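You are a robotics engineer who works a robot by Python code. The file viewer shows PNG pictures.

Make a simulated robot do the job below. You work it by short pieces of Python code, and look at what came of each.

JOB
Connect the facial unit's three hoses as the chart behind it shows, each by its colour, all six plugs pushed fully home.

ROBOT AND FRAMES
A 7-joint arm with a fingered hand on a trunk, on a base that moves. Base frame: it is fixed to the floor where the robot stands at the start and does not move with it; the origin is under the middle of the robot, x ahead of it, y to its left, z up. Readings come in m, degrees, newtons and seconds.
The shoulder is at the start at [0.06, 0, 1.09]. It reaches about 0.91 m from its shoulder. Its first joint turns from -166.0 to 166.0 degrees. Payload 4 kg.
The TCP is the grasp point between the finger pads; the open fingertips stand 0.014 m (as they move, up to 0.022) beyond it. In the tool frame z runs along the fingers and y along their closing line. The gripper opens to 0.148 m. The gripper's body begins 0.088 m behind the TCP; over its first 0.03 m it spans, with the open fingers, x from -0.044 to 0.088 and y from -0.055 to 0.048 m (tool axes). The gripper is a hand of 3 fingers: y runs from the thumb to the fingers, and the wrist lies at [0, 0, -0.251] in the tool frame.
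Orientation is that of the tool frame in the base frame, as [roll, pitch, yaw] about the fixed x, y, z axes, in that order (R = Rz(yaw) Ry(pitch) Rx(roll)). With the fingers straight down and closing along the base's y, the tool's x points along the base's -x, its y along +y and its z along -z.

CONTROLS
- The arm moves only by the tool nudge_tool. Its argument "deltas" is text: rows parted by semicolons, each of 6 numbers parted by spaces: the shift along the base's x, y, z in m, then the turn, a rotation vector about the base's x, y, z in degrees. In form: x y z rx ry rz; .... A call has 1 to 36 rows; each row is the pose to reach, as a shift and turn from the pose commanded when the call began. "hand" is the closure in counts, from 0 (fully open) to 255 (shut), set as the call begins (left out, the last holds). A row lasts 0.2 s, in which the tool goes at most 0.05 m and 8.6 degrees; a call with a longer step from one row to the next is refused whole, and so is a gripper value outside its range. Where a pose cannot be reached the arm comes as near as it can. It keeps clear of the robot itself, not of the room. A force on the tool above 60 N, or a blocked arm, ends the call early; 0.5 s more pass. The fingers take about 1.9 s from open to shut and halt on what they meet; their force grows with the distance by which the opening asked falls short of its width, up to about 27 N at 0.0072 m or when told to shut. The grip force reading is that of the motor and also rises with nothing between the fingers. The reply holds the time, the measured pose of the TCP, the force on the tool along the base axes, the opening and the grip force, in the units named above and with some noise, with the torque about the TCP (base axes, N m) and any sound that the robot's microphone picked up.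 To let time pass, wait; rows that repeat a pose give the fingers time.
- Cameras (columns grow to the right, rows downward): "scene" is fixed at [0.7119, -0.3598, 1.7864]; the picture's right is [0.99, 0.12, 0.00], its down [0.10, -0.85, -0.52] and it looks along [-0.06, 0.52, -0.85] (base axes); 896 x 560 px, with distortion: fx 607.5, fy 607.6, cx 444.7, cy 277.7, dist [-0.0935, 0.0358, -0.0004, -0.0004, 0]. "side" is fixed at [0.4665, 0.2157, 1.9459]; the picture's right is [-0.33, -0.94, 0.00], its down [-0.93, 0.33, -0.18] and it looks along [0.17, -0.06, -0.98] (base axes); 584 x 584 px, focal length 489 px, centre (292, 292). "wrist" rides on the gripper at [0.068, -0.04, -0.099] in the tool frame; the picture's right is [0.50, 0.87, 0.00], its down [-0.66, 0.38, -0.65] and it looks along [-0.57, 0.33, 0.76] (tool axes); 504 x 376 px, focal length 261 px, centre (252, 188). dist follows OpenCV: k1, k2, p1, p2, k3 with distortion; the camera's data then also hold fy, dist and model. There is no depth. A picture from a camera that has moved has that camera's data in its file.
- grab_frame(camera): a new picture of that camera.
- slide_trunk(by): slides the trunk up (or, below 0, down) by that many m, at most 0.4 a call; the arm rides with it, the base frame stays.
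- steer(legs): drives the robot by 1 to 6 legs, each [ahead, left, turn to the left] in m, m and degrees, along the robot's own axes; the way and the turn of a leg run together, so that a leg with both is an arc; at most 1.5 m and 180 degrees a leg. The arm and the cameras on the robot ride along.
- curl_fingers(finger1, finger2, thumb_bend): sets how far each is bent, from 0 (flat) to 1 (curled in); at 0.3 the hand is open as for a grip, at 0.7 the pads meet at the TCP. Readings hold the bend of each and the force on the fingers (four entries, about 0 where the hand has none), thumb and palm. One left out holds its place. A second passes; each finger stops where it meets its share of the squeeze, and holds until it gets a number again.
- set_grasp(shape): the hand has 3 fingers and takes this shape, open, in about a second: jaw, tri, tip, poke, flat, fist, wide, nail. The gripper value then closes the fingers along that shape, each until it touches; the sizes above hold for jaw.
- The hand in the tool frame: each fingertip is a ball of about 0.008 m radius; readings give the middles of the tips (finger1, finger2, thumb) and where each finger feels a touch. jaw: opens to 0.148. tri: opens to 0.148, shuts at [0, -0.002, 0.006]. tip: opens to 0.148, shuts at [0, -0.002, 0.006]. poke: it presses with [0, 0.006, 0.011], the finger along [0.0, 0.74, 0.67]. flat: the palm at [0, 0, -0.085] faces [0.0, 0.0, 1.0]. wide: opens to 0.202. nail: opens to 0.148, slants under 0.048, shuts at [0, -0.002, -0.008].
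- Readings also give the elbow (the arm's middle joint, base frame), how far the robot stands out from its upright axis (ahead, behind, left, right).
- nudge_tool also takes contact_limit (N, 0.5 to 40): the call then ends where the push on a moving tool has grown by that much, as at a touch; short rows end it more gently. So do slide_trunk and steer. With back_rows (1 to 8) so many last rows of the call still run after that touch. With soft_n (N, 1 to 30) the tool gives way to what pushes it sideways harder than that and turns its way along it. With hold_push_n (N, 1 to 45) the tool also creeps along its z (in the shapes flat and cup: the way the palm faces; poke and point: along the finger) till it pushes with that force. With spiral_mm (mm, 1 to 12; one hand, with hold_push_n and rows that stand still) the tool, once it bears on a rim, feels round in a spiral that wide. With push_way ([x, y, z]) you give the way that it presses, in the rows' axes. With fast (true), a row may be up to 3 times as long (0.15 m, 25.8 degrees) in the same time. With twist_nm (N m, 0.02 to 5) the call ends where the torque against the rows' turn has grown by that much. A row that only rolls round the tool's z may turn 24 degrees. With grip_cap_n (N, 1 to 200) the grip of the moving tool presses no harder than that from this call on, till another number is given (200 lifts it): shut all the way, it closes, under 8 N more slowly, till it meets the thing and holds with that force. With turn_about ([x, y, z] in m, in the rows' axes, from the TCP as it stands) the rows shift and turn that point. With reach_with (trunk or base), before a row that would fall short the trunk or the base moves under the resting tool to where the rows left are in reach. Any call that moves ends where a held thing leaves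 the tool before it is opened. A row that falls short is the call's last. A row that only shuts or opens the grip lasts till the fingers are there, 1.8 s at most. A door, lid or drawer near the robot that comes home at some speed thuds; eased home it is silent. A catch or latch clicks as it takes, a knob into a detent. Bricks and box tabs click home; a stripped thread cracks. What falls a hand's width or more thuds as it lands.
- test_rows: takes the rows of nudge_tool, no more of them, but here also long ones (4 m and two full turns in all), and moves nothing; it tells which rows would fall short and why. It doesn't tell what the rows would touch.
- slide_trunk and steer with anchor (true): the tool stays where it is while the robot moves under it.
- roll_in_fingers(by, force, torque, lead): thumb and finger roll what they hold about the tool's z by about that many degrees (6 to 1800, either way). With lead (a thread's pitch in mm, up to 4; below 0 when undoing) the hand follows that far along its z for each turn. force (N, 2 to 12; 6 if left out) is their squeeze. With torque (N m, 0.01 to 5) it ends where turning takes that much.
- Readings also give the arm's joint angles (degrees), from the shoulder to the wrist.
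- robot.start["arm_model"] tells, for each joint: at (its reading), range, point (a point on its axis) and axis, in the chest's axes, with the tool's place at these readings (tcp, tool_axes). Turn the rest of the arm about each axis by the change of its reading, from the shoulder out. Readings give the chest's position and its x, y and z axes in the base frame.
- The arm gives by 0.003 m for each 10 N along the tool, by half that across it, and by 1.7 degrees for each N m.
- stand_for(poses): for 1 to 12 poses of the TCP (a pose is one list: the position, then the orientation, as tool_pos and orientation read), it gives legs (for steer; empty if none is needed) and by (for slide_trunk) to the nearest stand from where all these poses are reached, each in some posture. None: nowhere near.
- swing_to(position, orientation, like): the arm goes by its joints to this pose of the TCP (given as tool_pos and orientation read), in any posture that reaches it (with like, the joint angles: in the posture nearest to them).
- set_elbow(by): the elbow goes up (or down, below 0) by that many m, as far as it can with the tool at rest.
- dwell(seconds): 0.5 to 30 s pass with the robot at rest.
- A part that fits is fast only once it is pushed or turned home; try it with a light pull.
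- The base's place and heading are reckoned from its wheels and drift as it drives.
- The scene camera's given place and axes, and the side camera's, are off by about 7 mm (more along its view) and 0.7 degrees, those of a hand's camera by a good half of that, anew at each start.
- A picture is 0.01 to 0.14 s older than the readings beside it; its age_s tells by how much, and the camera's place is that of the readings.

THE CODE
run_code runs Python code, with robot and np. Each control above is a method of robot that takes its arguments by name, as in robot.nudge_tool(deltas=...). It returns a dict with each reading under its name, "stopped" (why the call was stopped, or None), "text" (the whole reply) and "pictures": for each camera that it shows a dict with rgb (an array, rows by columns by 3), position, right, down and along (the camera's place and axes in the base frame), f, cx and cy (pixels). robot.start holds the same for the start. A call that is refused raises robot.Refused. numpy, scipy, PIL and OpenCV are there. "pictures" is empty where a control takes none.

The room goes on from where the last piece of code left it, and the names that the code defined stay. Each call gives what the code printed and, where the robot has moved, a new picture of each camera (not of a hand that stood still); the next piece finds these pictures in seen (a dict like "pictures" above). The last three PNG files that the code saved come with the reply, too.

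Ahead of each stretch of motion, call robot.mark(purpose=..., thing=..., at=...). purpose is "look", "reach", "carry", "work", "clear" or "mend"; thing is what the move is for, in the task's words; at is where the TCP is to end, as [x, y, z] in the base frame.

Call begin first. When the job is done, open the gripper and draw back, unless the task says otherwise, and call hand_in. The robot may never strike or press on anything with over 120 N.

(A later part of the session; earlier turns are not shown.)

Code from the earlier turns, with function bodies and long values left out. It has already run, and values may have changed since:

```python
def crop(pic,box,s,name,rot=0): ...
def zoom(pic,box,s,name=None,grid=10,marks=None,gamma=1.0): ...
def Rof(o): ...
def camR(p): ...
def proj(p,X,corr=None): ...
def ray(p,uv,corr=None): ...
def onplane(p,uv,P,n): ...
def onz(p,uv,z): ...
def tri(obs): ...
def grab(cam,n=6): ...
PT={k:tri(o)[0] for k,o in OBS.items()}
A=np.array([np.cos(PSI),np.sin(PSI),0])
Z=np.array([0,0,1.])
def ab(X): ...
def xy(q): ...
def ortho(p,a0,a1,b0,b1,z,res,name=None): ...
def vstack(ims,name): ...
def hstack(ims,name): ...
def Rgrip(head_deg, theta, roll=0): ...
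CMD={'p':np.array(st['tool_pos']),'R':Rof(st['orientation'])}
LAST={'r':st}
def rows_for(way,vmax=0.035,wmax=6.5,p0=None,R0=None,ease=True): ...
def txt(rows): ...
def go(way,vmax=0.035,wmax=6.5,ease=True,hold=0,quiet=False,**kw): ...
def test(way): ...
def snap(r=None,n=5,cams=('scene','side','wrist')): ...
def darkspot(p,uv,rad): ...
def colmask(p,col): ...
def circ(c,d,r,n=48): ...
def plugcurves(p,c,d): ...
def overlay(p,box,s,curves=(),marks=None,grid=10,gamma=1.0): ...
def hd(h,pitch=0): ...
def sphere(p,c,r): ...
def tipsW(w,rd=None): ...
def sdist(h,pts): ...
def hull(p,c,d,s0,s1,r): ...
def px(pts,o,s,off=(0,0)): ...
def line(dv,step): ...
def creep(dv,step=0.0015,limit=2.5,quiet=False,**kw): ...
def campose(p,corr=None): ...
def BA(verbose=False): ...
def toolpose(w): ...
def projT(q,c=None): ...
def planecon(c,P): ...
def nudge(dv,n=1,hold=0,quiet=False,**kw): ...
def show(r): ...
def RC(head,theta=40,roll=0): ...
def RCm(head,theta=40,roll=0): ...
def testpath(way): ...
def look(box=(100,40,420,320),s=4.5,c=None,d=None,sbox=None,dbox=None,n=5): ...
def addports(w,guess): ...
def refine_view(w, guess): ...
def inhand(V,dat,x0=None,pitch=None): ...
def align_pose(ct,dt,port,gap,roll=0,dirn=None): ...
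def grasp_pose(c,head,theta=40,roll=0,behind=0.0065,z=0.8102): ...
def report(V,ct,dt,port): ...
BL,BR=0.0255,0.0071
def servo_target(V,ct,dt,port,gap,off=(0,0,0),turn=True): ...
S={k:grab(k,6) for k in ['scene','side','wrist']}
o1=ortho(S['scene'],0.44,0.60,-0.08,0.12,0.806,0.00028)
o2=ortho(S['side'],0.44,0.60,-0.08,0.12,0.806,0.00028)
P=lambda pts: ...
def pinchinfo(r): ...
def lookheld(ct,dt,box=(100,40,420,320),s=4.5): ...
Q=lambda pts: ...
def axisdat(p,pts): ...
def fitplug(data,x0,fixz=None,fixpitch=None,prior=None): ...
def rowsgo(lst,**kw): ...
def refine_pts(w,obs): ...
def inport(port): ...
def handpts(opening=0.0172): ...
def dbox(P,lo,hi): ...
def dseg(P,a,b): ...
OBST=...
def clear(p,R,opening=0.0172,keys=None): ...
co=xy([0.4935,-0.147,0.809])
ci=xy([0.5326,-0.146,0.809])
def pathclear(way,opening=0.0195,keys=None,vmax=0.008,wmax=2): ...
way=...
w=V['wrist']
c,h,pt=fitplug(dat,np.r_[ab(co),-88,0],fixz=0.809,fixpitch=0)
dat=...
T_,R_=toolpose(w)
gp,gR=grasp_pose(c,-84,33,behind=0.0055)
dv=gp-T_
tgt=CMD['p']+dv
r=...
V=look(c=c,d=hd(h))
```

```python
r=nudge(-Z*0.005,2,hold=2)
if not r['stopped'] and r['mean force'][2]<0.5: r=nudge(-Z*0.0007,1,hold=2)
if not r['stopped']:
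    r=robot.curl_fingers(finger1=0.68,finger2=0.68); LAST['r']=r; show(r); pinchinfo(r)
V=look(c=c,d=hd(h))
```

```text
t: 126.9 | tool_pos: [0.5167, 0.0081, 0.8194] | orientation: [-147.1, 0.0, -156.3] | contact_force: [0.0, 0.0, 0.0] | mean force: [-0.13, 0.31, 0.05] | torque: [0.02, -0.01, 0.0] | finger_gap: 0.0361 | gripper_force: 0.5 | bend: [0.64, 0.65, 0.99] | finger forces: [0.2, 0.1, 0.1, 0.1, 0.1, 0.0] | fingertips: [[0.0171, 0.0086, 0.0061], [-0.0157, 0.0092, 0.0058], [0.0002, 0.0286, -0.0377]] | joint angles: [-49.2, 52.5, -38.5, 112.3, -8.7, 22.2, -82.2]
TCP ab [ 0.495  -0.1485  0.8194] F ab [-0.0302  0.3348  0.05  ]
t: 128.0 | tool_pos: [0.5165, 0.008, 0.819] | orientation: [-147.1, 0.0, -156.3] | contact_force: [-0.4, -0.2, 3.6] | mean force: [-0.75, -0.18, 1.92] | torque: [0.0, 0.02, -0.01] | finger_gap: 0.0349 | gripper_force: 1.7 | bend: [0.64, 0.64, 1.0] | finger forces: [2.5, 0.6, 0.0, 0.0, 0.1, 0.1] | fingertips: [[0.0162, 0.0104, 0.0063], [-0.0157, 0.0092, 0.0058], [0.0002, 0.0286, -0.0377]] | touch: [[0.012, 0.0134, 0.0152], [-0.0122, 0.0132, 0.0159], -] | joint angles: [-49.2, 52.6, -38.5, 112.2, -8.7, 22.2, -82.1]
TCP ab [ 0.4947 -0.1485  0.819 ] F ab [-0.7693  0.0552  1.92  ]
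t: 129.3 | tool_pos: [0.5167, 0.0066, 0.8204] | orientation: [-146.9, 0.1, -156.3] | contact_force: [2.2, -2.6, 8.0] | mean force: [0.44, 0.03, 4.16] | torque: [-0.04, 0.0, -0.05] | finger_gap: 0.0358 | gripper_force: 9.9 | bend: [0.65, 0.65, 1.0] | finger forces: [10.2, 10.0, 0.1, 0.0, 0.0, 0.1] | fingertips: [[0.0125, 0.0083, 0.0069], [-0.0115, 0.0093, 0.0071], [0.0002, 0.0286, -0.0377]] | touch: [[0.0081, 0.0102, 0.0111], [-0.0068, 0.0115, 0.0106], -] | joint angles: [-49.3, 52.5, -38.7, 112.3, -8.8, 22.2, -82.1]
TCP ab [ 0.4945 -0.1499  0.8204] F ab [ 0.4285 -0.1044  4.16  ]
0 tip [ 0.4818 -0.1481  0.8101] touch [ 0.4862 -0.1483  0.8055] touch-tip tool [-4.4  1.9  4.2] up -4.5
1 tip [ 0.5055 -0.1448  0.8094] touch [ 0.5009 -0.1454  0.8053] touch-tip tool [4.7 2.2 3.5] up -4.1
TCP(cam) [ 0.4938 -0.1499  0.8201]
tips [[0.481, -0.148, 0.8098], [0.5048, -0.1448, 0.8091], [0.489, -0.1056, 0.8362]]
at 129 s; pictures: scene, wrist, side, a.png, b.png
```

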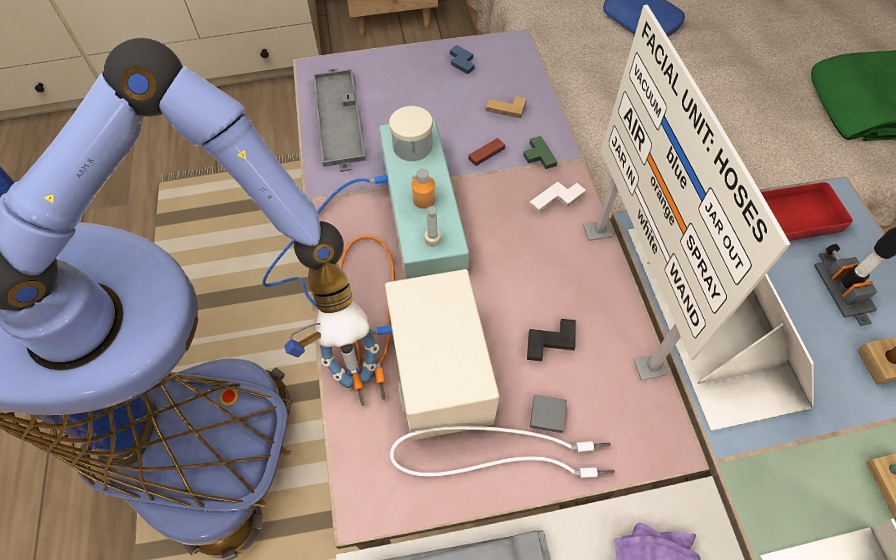

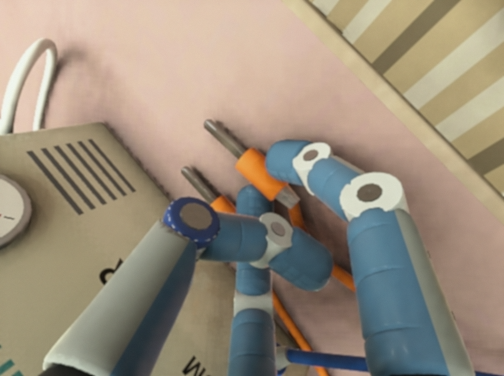

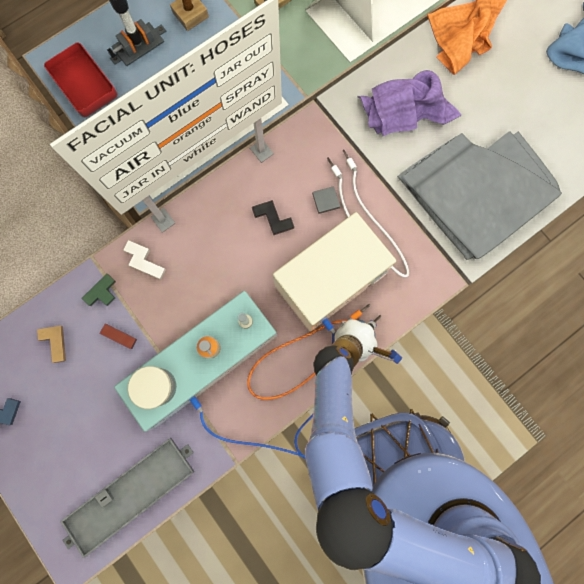

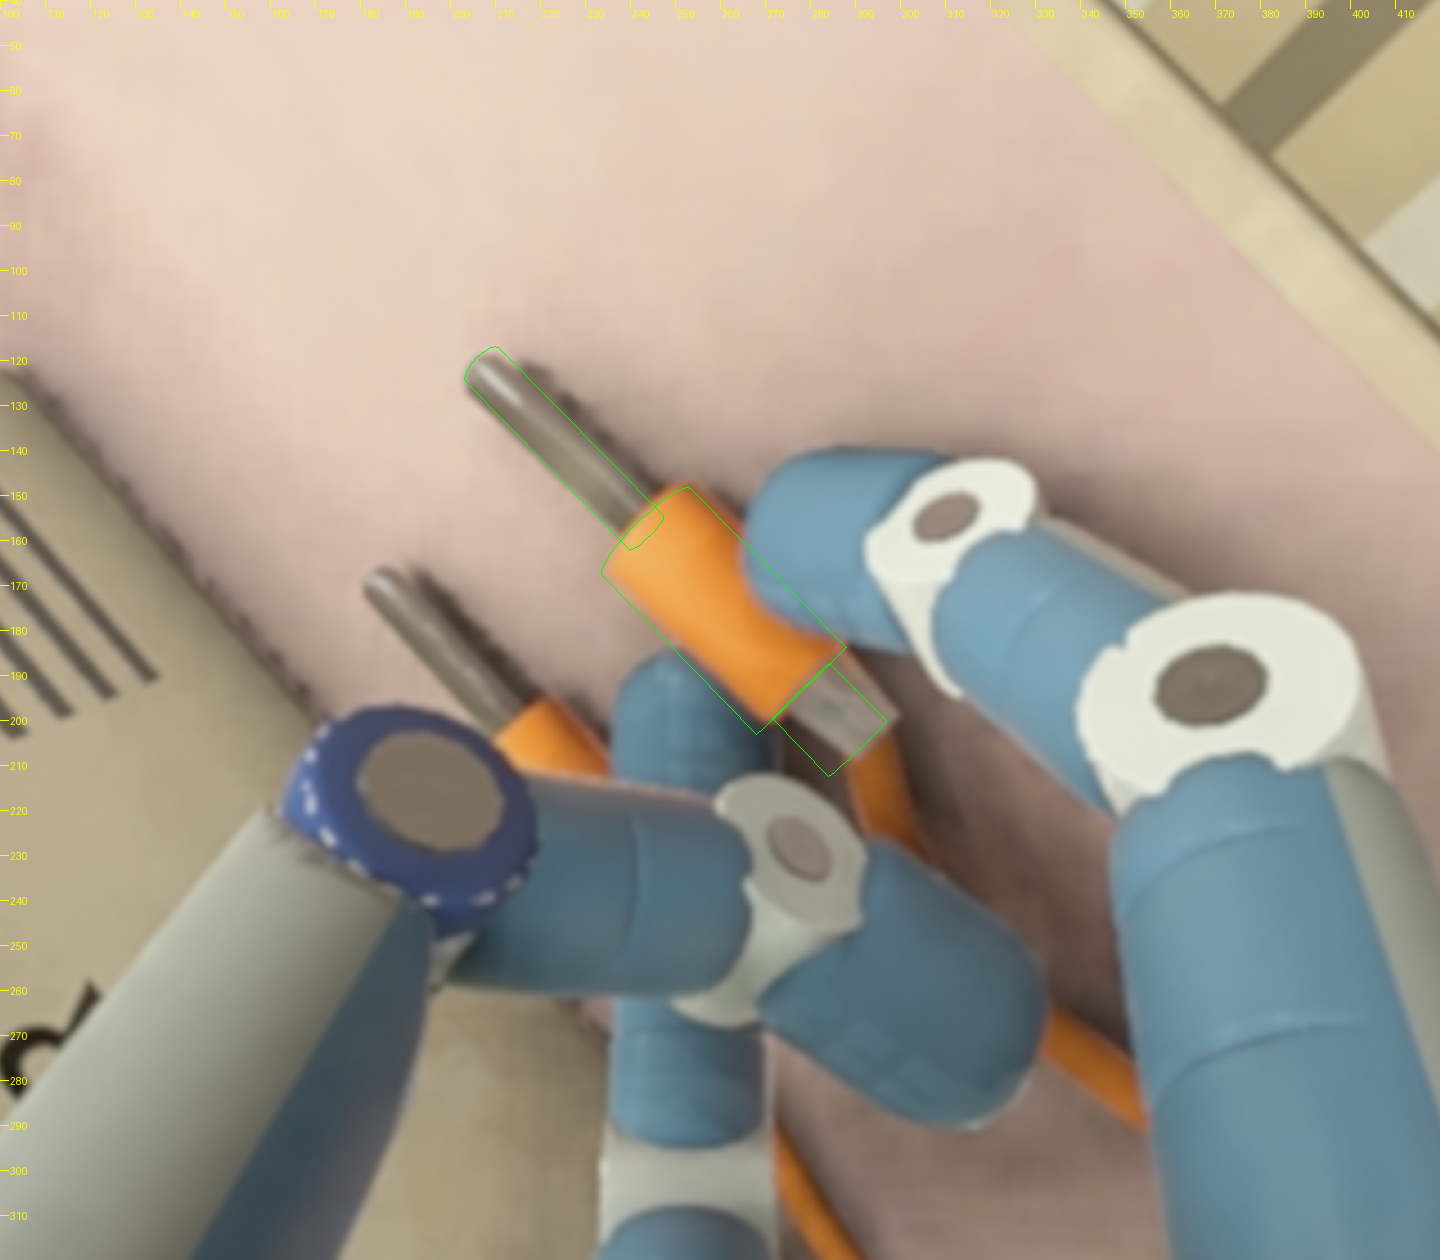

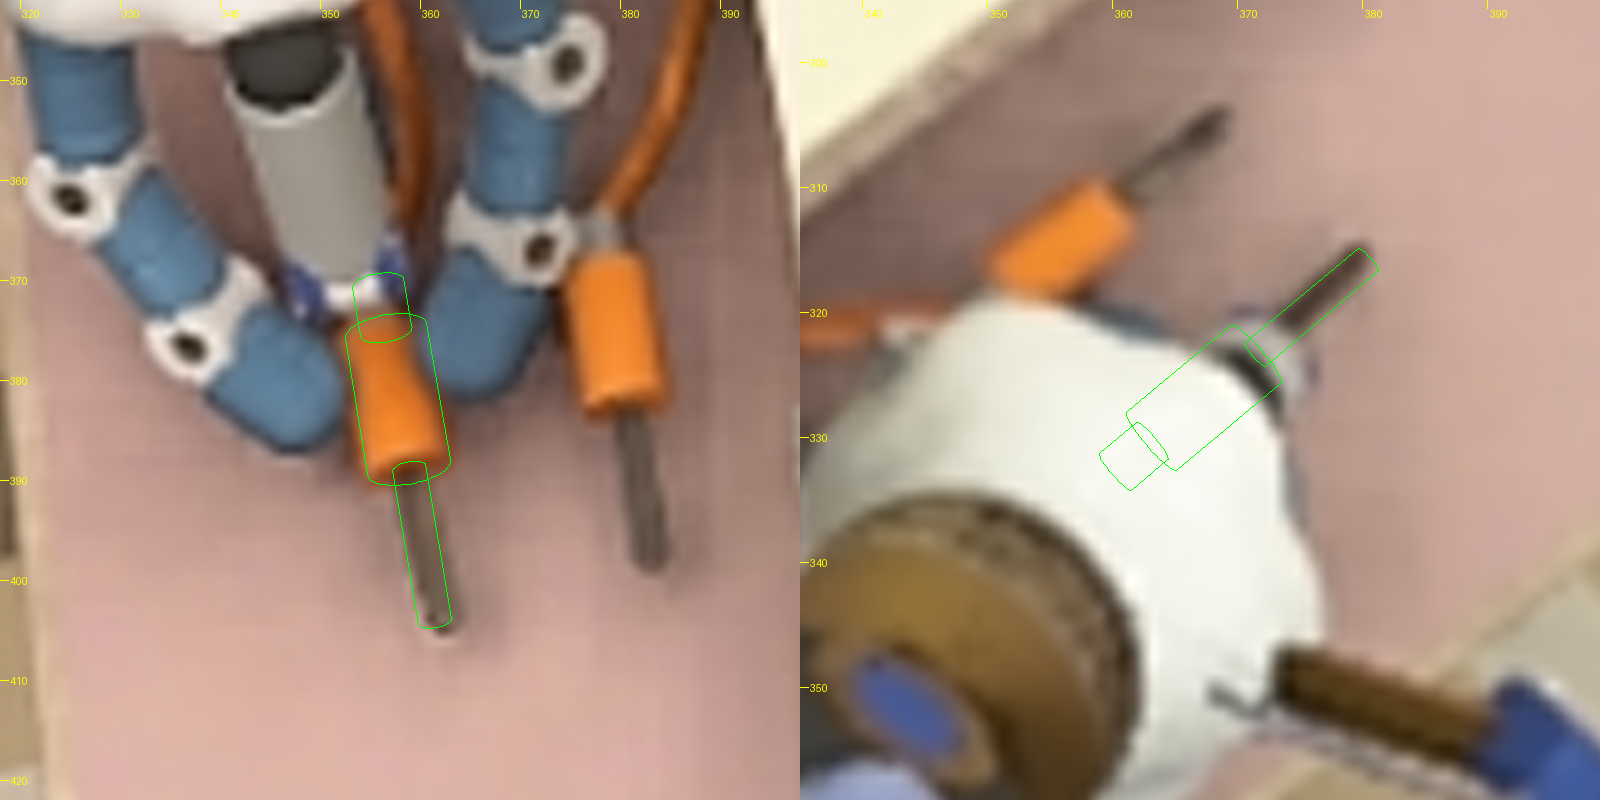

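```python
p0=ab(CMD['p'])
way=[(xy([p0[0],p0[1],0.836]),CMD['R']),(xy([0.497,-0.142,0.86]),RC(-48,34)),(xy([0.500,-0.112,0.869]),RC(-10,34)),(xy([0.503,-0.04,0.869]),RC(2,33)),(xy([0.512,0.02,0.866]),RC(3,33))]
print(pathclear(way,0.0135)); print(testpath(way))
robot.mark(purpose='carry',thing='first plug of the orange hose',at=(PT['SPRAY']-A*0.058+Z*0.01).tolist())
r=go(way,vmax=0.013,wmax=6); pinchinfo(r)
V=look()
S=V; o1=ortho(S['scene'],0.38,0.66,-0.30,0.42,0.81,0.0006); o2=ortho(S['side'],0.38,0.66,-0.30,0.42,0.81,0.0006); vstack([o1,o2],'c.png')
```

```text
{'unit': 24.9, 'teal': 87.2, 'gauge': 59.3, 'tops': 109.2, 'vac': 16.8, 'vacboot': 13.5, 'inner': 9.2}
every row is in reach
t: 130.8 | tool_pos: [0.5158, 0.0095, 0.8493] | orientation: [-147.1, 0.1, -152.4] | contact_force: [0.1, 0.1, 0.1] | torque: [0.01, 0.01, 0.01] | finger_gap: 0.032 | gripper_force: 0.1 | bend: [0.68, 0.71, 1.0] | finger forces: [0.0, 0.1, 0.0, 0.0, 0.1, 0.0] | fingertips: [[0.0068, 0.0138, 0.0058], [-0.0089, -0.002, 0.0039], [0.0002, 0.0286, -0.0377]] | joint angles: [-50.5, 47.1, -40.0, 115.2, -12.3, 21.9, -84.5] | stopped in row 6: the held thing left the tool; the commanded pose is now the measured one
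TCP ab [ 0.4945 -0.1469  0.8493] F ab [0.1256 0.0651 0.1   ]
Traceback (most recent call last):
  File "code91", line 5, in <module>
    r=go(way,vmax=0.013,wmax=6); pinchinfo(r)
                                 ~~~~~~~~~^^^
  File "code60", line 6, in pinchinfo
    t=r['touch'][i]
      ~^^^^^^^^^
KeyError: 'touch'
at 131 s; pictures: scene, wrist, side
```

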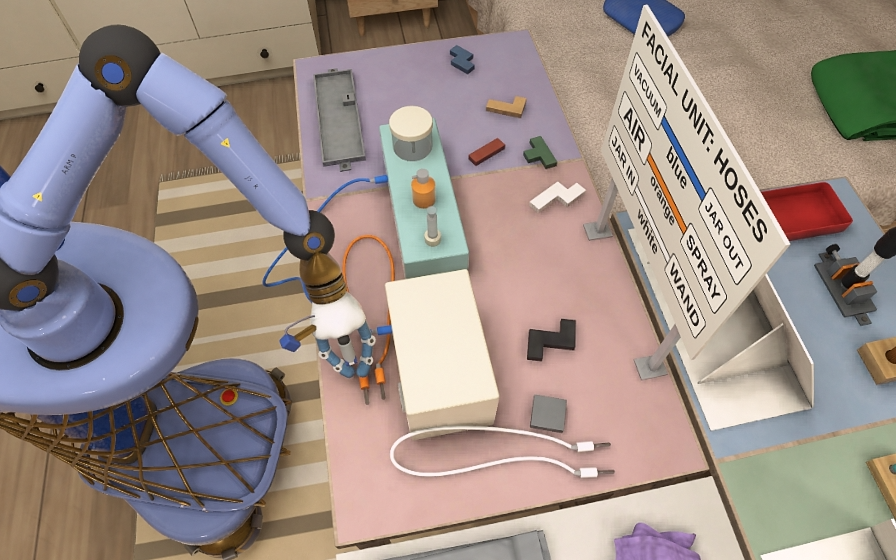

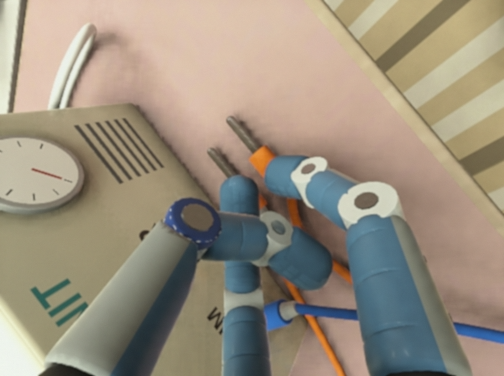

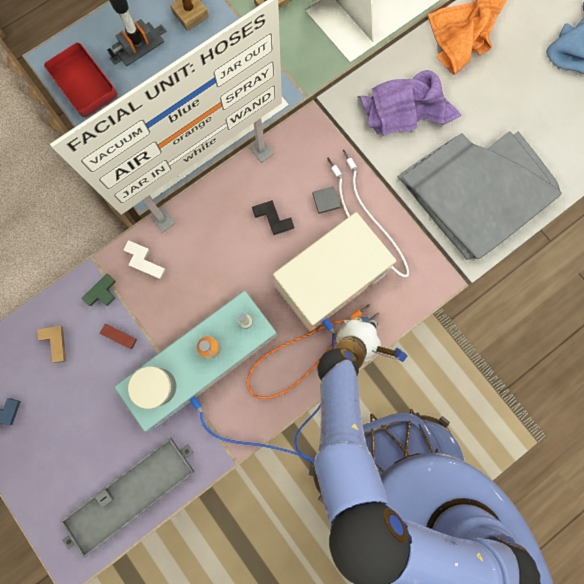

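```python
def pinchinfo(r):
    R=Rof(r['orientation']); T=np.array(r['tool_pos'])
    if 'touch' not in r: print('no touch'); return
    for i in range(2):
        t=r['touch'][i]
        if t is None or isinstance(t,str): print(i,'no touch'); continue
        f=np.array(r['fingertips'][i]); t=np.array(t,float)
        print(i,'tip',ab(T+R@f).round(4),'touch',ab(T+R@t).round(4),'touch-tip tool',((t-f)*1000).round(1),'up',round((R@(t-f))[2]*1000,1))
V=look(c=xy([0.506,-0.15,0.809]),d=hd(-88))
o1=ortho(V['scene'],0.44,0.60,-0.23,0.0,0.809,0.00028); o2=ortho(V['wrist'],0.44,0.60,-0.23,0.0,0.809,0.00028); hstack([o1,o2],'c.png')
```

```text
TCP(cam) [ 0.4942 -0.1484  0.8507]
tips [[0.4861, -0.1413, 0.8383], [0.5037, -0.1506, 0.8485], [0.4863, -0.1047, 0.8668]]
at 131 s; pictures: a.png, b.png, c.png
```

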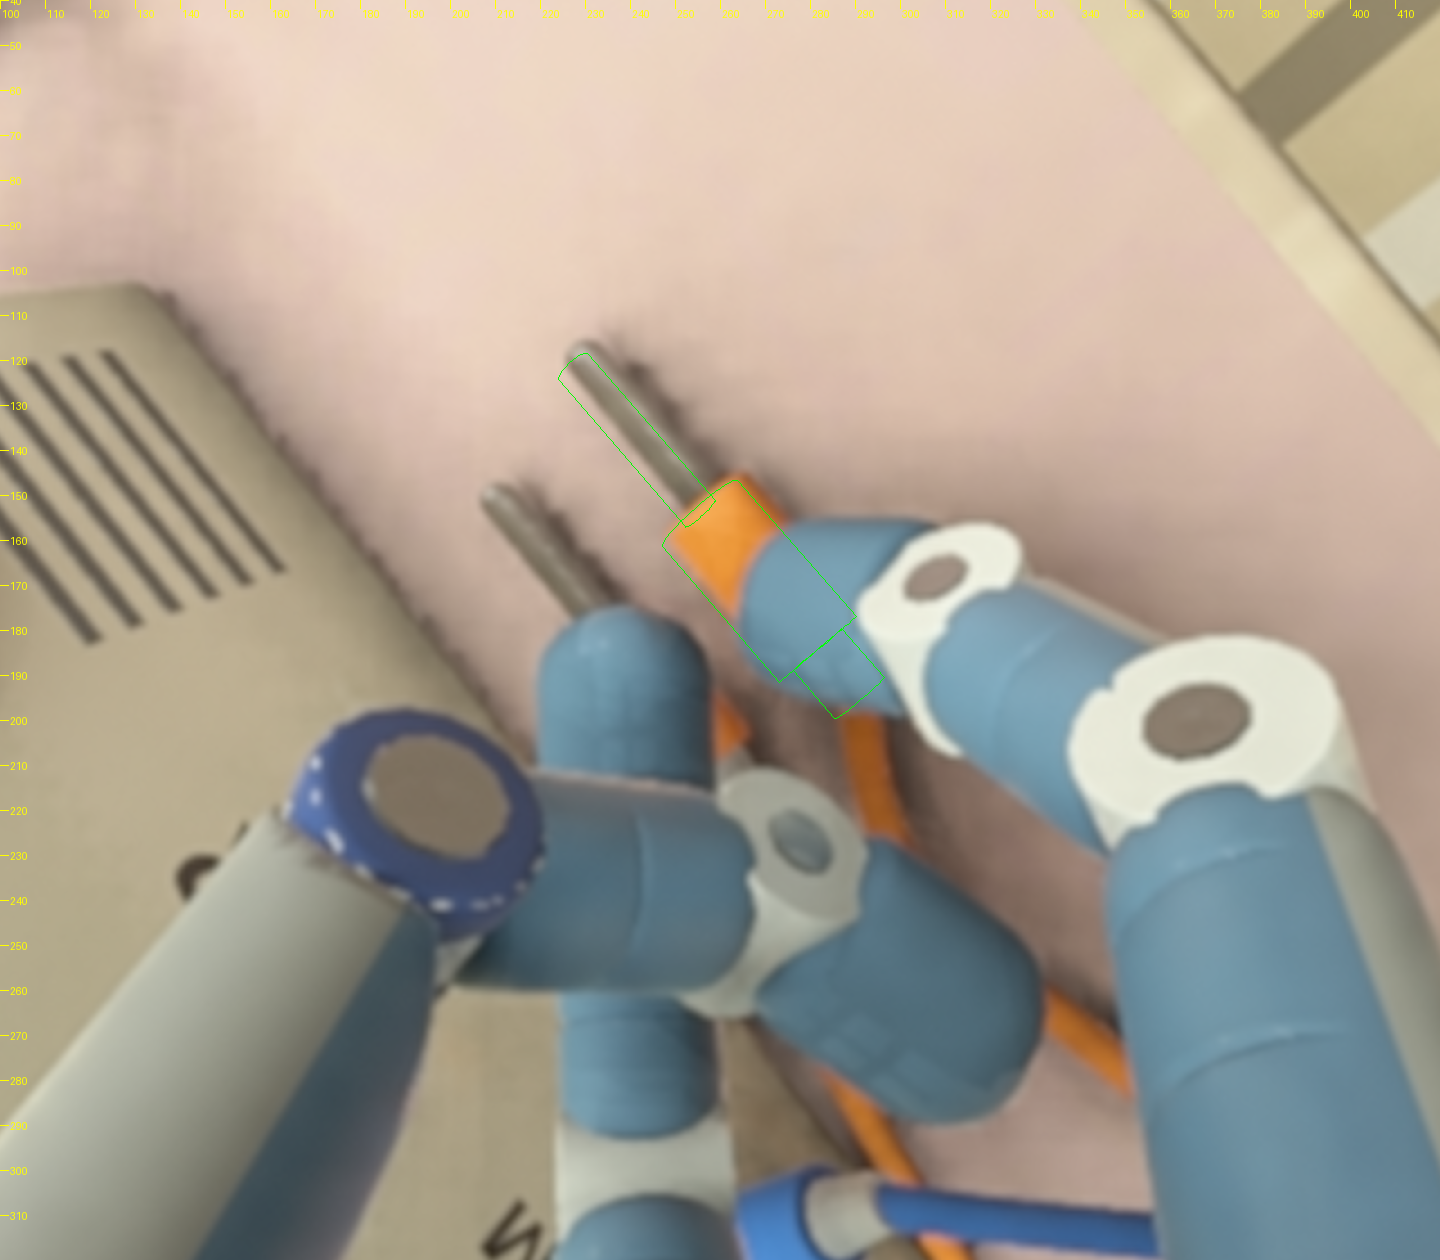

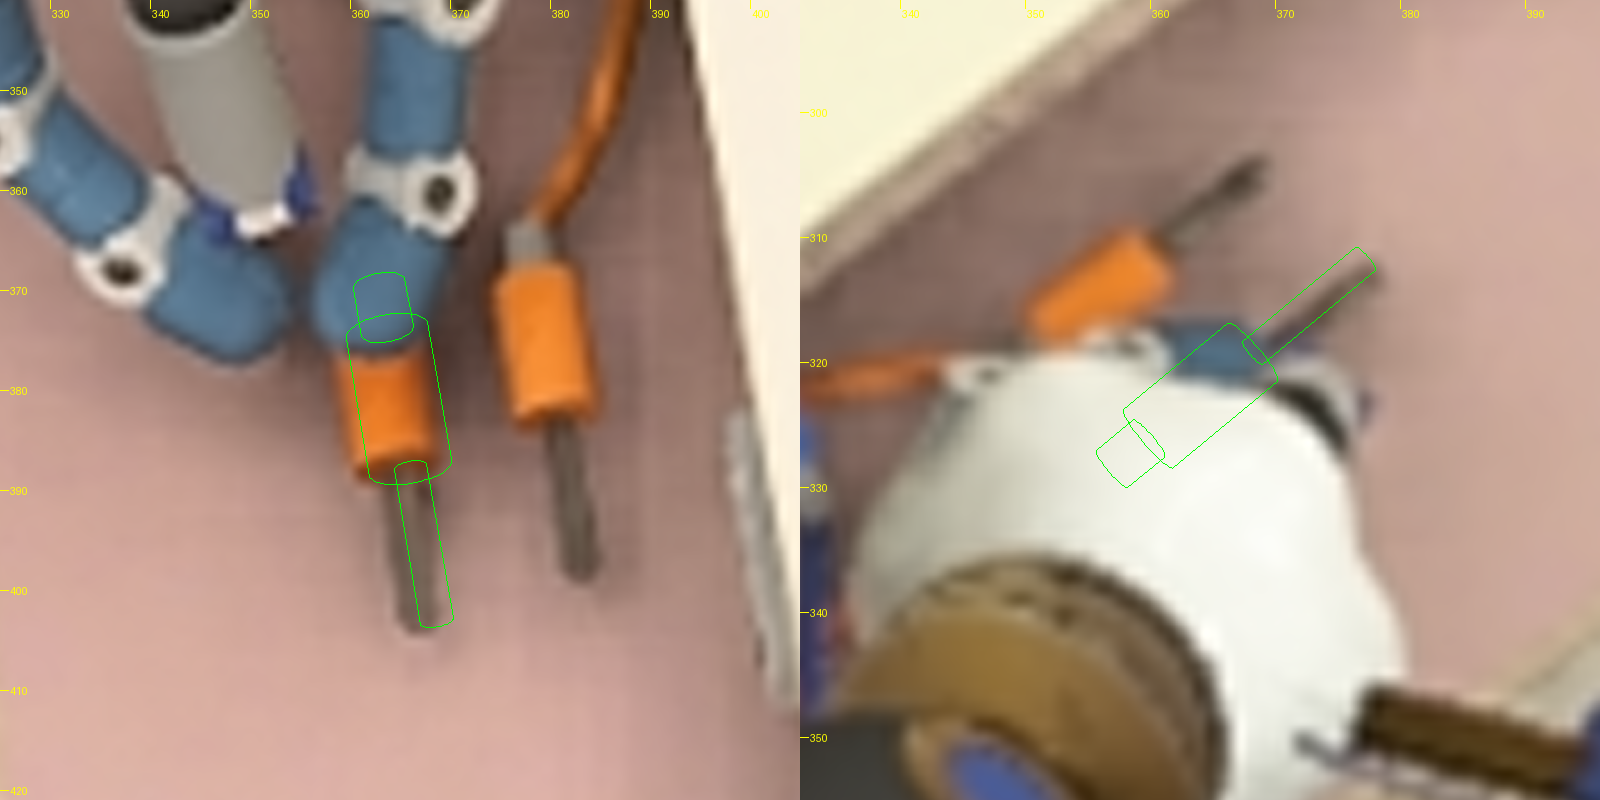

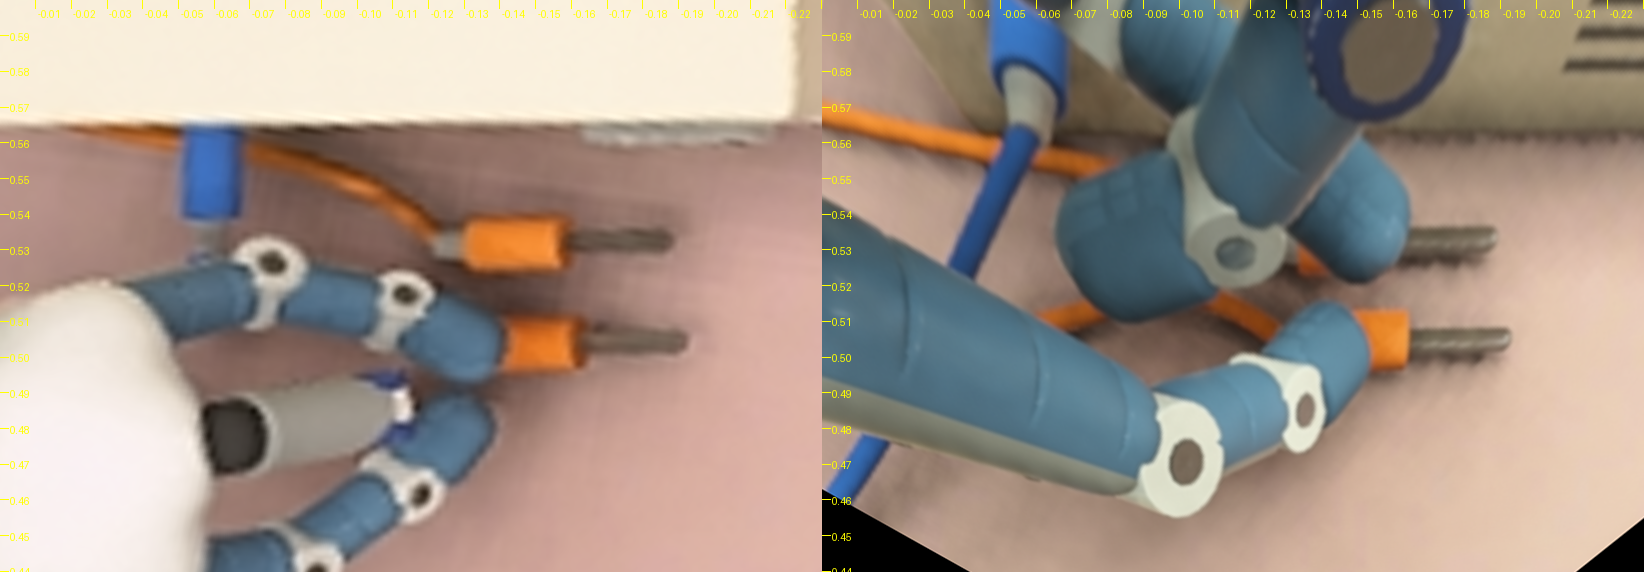

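```python
w=V['wrist']
dat=[(w,'b',P([(675,540),(705,578),(735,610),(700,500),(740,474),(775,510)])),(w,'p',P([(570,368),(625,437),(682,505),(603,348),(660,418),(712,482)])),(w,'t',P([(583,353)]))]
c,h,pt=fitplug(dat,[0.504,-0.15,0.809,-88,0],fixz=0.809,fixpitch=0)
dat=[(w,'p',P([(485,510),(530,565),(572,612),(520,490),(565,543),(605,592)])),(w,'t',P([(497,495)]))]
cin,hin,_=fitplug(dat,[0.533,-0.147,0.809,-88,0],fixz=0.809,fixpitch=0)
ai=ab(cin); OBST['inner']=lambda P:np.linalg.norm(np.c_[np.maximum(np.hypot(P[:,0]-ai[0],P[:,2]-0.809)-BR,0),np.maximum(abs(P[:,1]-ai[1])-BL/2,0)],axis=1)
ao=ab(c); OBST['outer']=lambda P:np.linalg.norm(np.c_[np.maximum(np.hypot(P[:,0]-ao[0],P[:,2]-0.809)-BR,0),np.maximum(abs(P[:,1]-ao[1])-BL/2,0)],axis=1)
def tip_pose(tipab,head,th,side=-1,op=0.0172):
    R=RC(head,th); return xy(tipab)-R@np.array([side*op,0.0096,0.006]),R
for hh in (-80,-72,-64):
  for th in (26,33):
    for z in (0.8125,0.815):
        p,R=tip_pose([0.5182,-0.142,z],hh,th); print(hh,th,z,ab(p).round(4),clear(p,R,keys=['unit','vac','vacboot','inner','outer']))
```

```text
plug [  0.5044  -0.1503   0.8089 -89.1523  -0.0041] sd [0.0003 0.0002 0.0004 0.4897 0.4636] res [-0.5 -0.2 -0.8  0.2 -0.4 -0.6 -0.3  0.2  0.1 -0.  -0.3 -0.5 -0.1  0.2 -0.1 -0. ]
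plug [  0.5312  -0.1462   0.809  -88.1518   0.0345] sd [0.0007 0.0004 0.0004 1.1226 0.4997] res [ 0.3  0.6  0.2  0.5  0.5  0.2  0.1 -0.1  0.1  0. ]
-80 26 0.8125 [ 0.5023 -0.1509  0.8221] {'unit': 17.9, 'vac': 14.6, 'vacboot': 14.0, 'inner': -3.1, 'outer': -1.8}
-80 26 0.815 [ 0.5023 -0.1509  0.8246] {'unit': 17.9, 'vac': 15.6, 'vacboot': 15.1, 'inner': -1.8, 'outer': -1.0}
-80 33 0.8125 [ 0.5021 -0.1497  0.8228] {'unit': 18.8, 'vac': 9.8, 'vacboot': 8.0, 'inner': -3.4, 'outer': -1.8}
-80 33 0.815 [ 0.5021 -0.1497  0.8253] {'unit': 18.8, 'vac': 10.6, 'vacboot': 9.0, 'inner': -2.0, 'outer': -1.0}
-72 26 0.8125 [ 0.5037 -0.153   0.8221] {'unit': 22.6, 'vac': 16.3, 'vacboot': 13.4, 'inner': -2.7, 'outer': -1.8}
-72 26 0.815 [ 0.5037 -0.153   0.8246] {'unit': 22.6, 'vac': 17.3, 'vacboot': 14.5, 'inner': -1.8, 'outer': -1.0}
-72 33 0.8125 [ 0.5033 -0.1519  0.8228] {'unit': 24.2, 'vac': 12.7, 'vacboot': 8.1, 'inner': -2.8, 'outer': -1.8}
-72 33 0.815 [ 0.5033 -0.1519  0.8253] {'unit': 24.2, 'vac': 13.4, 'vacboot': 9.1, 'inner': -1.8, 'outer': -1.0}
-64 26 0.8125 [ 0.5054 -0.1549  0.8221] {'unit': 27.6, 'vac': 19.2, 'vacboot': 14.6, 'inner': -2.7, 'outer': -1.8}
-64 26 0.815 [ 0.5054 -0.1549  0.8246] {'unit': 27.6, 'vac': 20.2, 'vacboot': 15.7, 'inner': -1.8, 'outer': -1.0}
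-64 33 0.8125 [ 0.5048 -0.1538  0.8228] {'unit': 29.9, 'vac': 15.9, 'vacboot': 10.5, 'inner': -2.7, 'outer': -1.8}
-64 33 0.815 [ 0.5048 -0.1538  0.8253] {'unit': 29.9, 'vac': 16.8, 'vacboot': 11.3, 'inner': -1.8, 'outer': -1.0}
at 131 s; pictures: none, as the robot has not moved
```

```python
robot.mark(purpose='mend',thing='first plug of the orange hose',at=xy([0.494,-0.148,0.823]).tolist())
r=robot.curl_fingers(finger1=0.638,finger2=0.638); LAST['r']=r; show(r)
T_,R_=toolpose(w); off=CMD['p']-T_; print('cmd-cam',ab(off)); off=xy([0.0005,0.0008,-0.0005])
way=[tip_pose(q,hh,33) for q,hh in [([0.5178,-0.1425,0.823],-76),([0.5172,-0.1425,0.8148],-76),([0.5135,-0.1425,0.8128],-79),([0.5088,-0.1425,0.8128],-83),([0.5112,-0.1428,0.8135],-84)]]
way=[(p+off,R) for p,R in way]
r=go(way,vmax=0.004,wmax=2.5,hold=1)
V=look(c=xy([0.494,-0.15,0.809]),d=hd(-88))
```

```text
t: 131.9 | tool_pos: [0.5159, 0.0095, 0.8491] | orientation: [-147.1, 0.1, -152.3] | contact_force: [0.4, -0.4, -0.5] | mean force: [0.08, -0.21, 0.14] | torque: [0.01, 0.03, 0.02] | finger_gap: 0.036 | gripper_force: 0.0 | bend: [0.63, 0.63, 0.99] | finger forces: [0.0, 0.0, 0.0, 0.0, 0.0, 0.1] | fingertips: [[0.018, 0.0097, 0.0055], [-0.0183, 0.011, 0.0064], [0.0002, 0.0286, -0.0377]] | joint angles: [-50.5, 47.2, -40.0, 115.2, -12.3, 21.9, -84.5]
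TCP ab [ 0.4946 -0.1469  0.8491] F ab [ 0.0128 -0.2244  0.14  ]
cmd-cam [ 0.0003  0.0015 -0.0014]
t: 134.9 | tool_pos: [0.5183, 0.006, 0.8234] | orientation: [-147.0, 0.0, -156.8] | contact_force: [-0.3, -0.3, 0.3] | torque: [0.03, 0.0, -0.01] | finger_gap: 0.0354 | gripper_force: 0.0 | bend: [0.63, 0.63, 1.0] | finger forces: [0.0, 0.0, 0.0, 0.1, 0.0, 0.0] | fingertips: [[0.018, 0.0097, 0.0055], [-0.0182, 0.011, 0.006], [0.0002, 0.0286, -0.0377]] | joint angles: [-48.8, 51.9, -38.1, 112.1, -10.1, 22.9, -80.9]
TCP ab [ 0.4959 -0.151   0.8234] F ab [-0.3767 -0.1952  0.3   ]
TCP(cam) [ 0.4939 -0.1494  0.8237]
tips [[0.4755, -0.1461, 0.8138], [0.5115, -0.1417, 0.8127], [0.4893, -0.1051, 0.8397]]
at 135 s; pictures: scene, wrist, side, a.png, b.png
```

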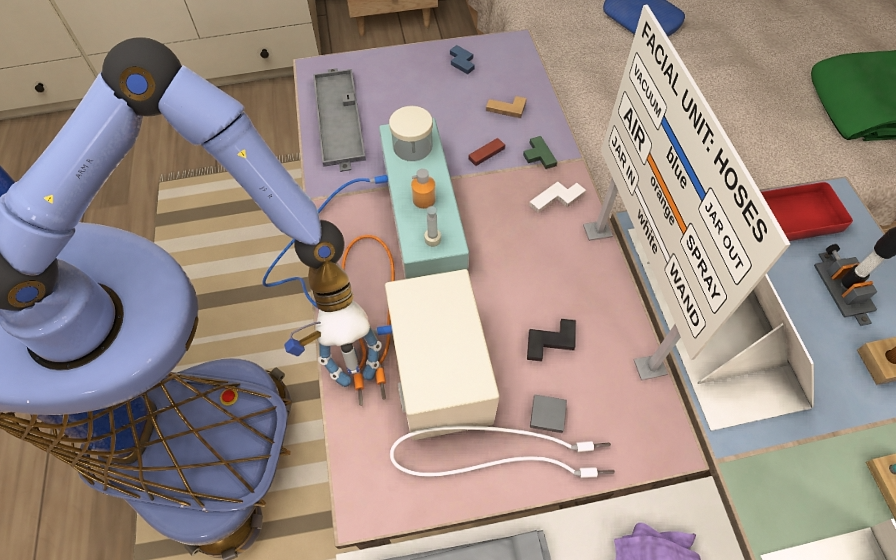

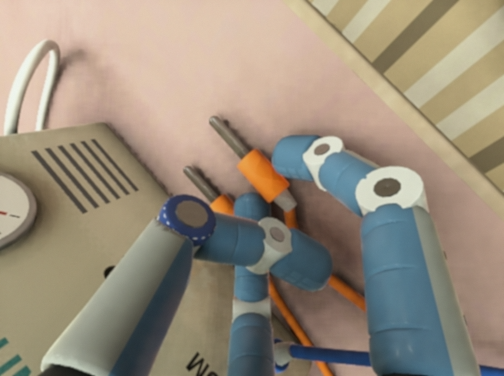

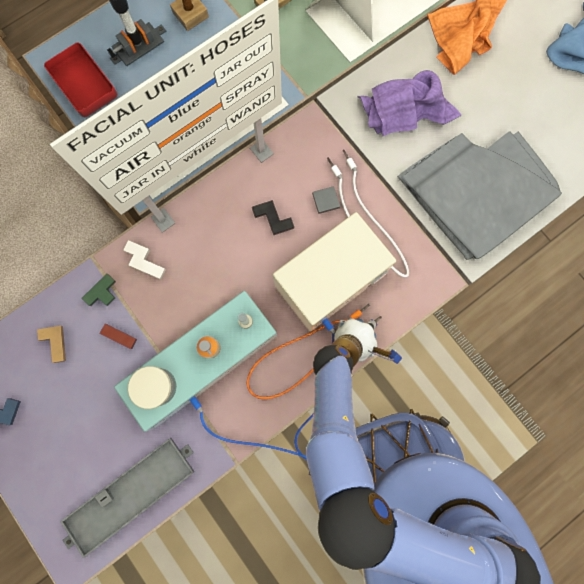

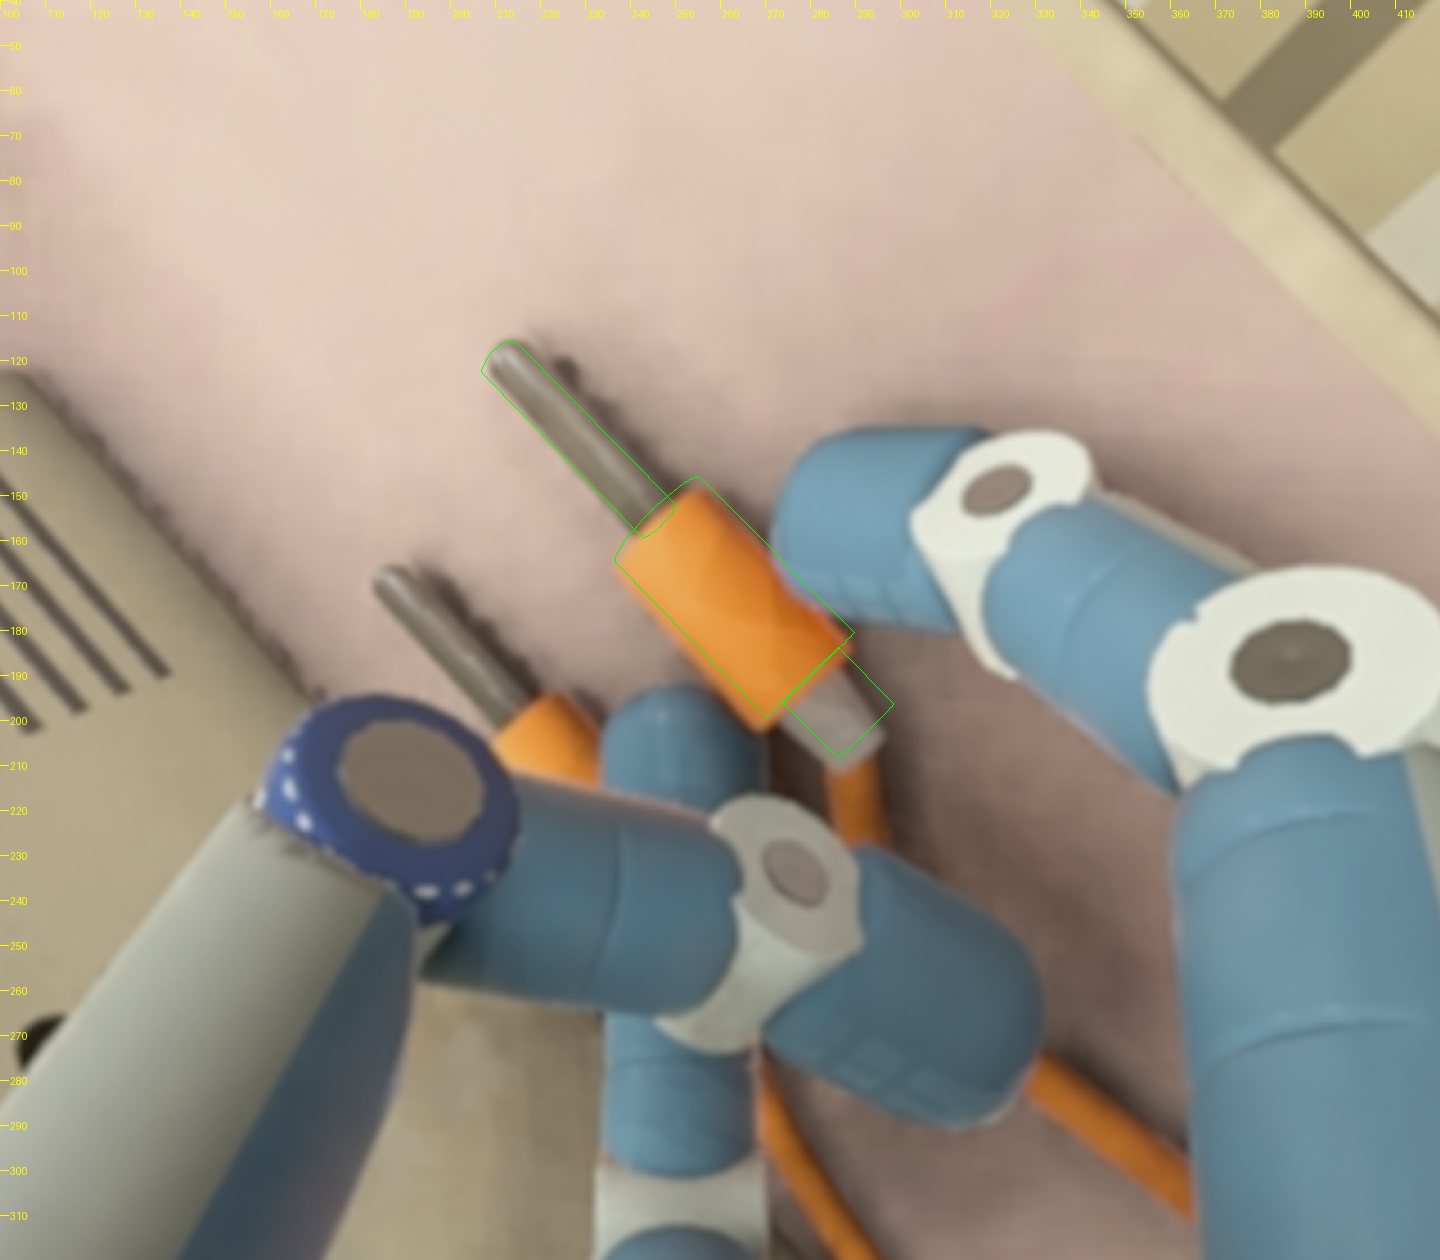

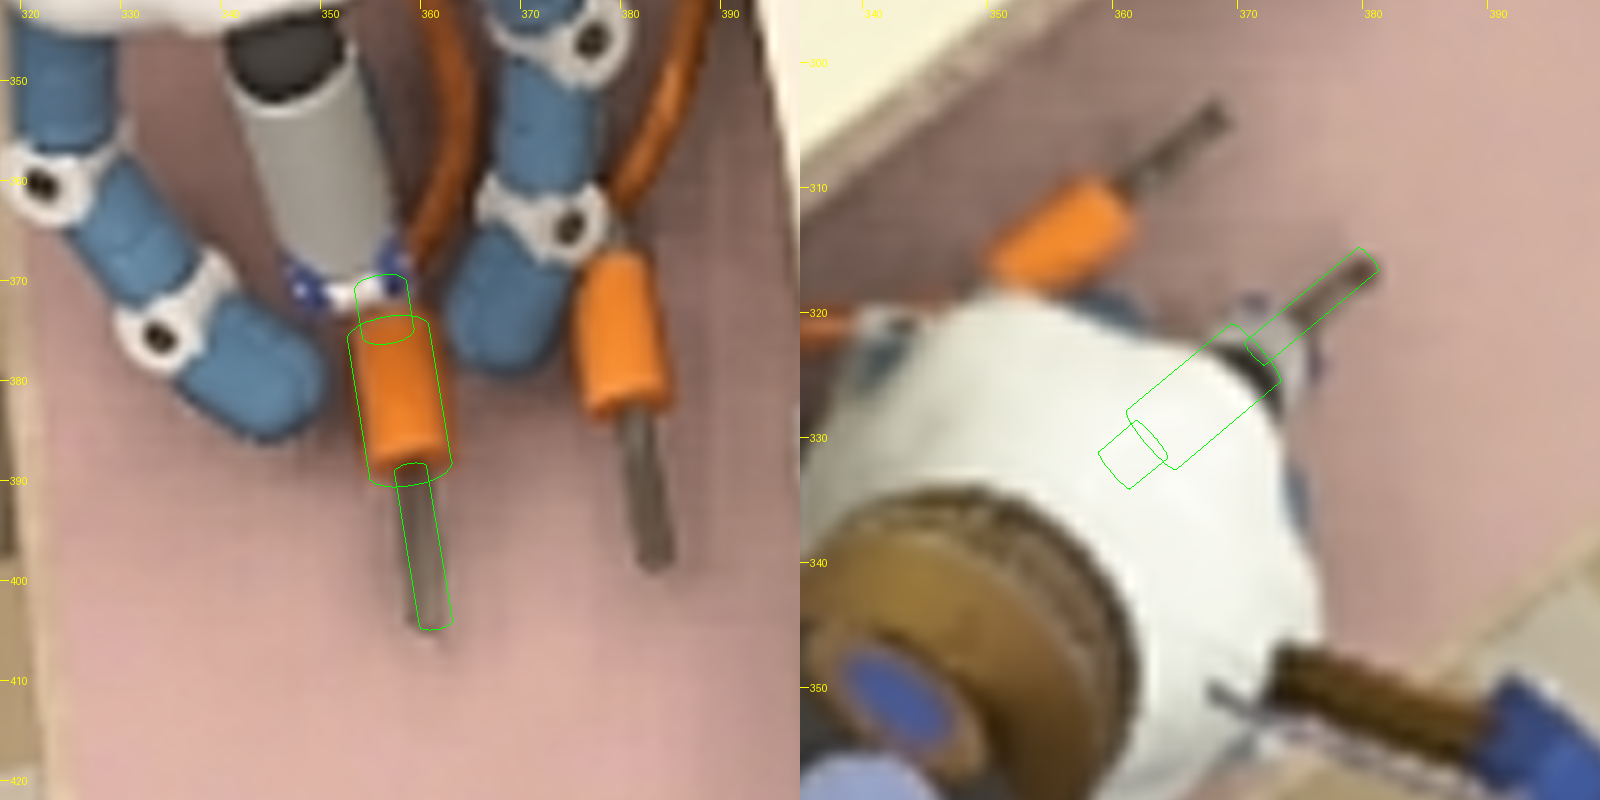

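```python
robot.mark(purpose='reach',thing='first plug of the orange hose',at=(CMD['p']-Z*0.0035).tolist())
r=go([(CMD['p']+xy([0.0006,0.0,-0.0035]),RC(-88,33))],vmax=0.002,wmax=2,hold=2)
if not r['stopped'] and r['mean force'][2]<0.4 and 'touch' not in r: r=nudge(-Z*0.0005,1,hold=2)
if not r['stopped']:
    r=robot.curl_fingers(finger1=0.67,finger2=0.67); LAST['r']=r; show(r); pinchinfo(r)
V=look(c=xy([0.4942,-0.149,0.809]),d=hd(-89))
```

```text
t: 136.3 | tool_pos: [0.5181, 0.0082, 0.8205] | orientation: [-147.1, 0.0, -160.4] | contact_force: [-0.6, -0.3, -0.2] | mean force: [-0.21, -0.17, 0.01] | torque: [-0.01, 0.0, 0.01] | finger_gap: 0.0354 | gripper_force: 0.5 | bend: [0.63, 0.63, 1.0] | finger forces: [0.1, 0.2, 0.1, 0.0, 0.0, 0.0] | fingertips: [[0.018, 0.0097, 0.0055], [-0.0188, 0.01, 0.0061], [0.0002, 0.0286, -0.0377]] | joint angles: [-48.0, 53.0, -37.7, 109.8, -8.6, 26.0, -79.2]
TCP ab [ 0.4963 -0.1488  0.8205] F ab [-0.2516 -0.0985  0.01  ]
t: 137.4 | tool_pos: [0.5194, 0.0073, 0.8204] | orientation: [-147.1, 0.0, -160.3] | contact_force: [1.0, 0.0, 2.7] | mean force: [0.16, 0.3, 1.57] | torque: [0.02, 0.02, 0.0] | finger_gap: 0.0358 | gripper_force: 1.4 | bend: [0.63, 0.63, 1.0] | finger forces: [2.8, 0.0, 0.0, 0.0, 0.0, 0.0] | fingertips: [[0.018, 0.0097, 0.0055], [-0.0188, 0.01, 0.0061], [0.0002, 0.0286, -0.0377]] | touch: [[0.015, 0.0136, 0.0148], -, -] | joint angles: [-47.9, 53.1, -37.6, 109.7, -8.6, 25.9, -79.3]
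TCP ab [ 0.4973 -0.1501  0.8204] F ab [0.2432 0.2376 1.57  ]
t: 138.8 | tool_pos: [0.5196, 0.007, 0.8206] | orientation: [-147.1, 0.0, -160.3] | contact_force: [2.1, -0.1, 3.6] | mean force: [0.09, 0.06, 1.97] | torque: [-0.02, 0.02, 0.0] | finger_gap: 0.0364 | gripper_force: 8.8 | bend: [0.63, 0.7, 1.0] | finger forces: [9.8, 6.4, 0.1, 0.0, 0.0, 0.0] | fingertips: [[0.0182, 0.0089, 0.0063], [-0.0075, 0.0077, 0.0039], [0.0002, 0.0286, -0.0377]] | touch: [[0.0132, 0.0102, 0.01], [-0.002, 0.0071, 0.0052], -] | joint angles: [-47.9, 53.1, -37.6, 109.7, -8.6, 25.9, -79.3]
TCP ab [ 0.4974 -0.1504  0.8206] F ab [0.1039 0.03   1.97  ]
0 tip [ 0.4791 -0.1471  0.8105] touch [ 0.4841 -0.1478  0.8067] touch-tip tool [-5.   1.3  3.7] up -3.8
1 tip [ 0.5047 -0.1458  0.8131] touch [ 0.4993 -0.1472  0.8124] touch-tip tool [ 5.5 -0.6  1.3] up -0.8
TCP(cam) [ 0.4952 -0.1507  0.8202]
tips [[0.4769, -0.1473, 0.8101], [0.5025, -0.1462, 0.8128], [0.4935, -0.1063, 0.8363]]
at 139 s; pictures: scene, wrist, side, a.png, b.png
```

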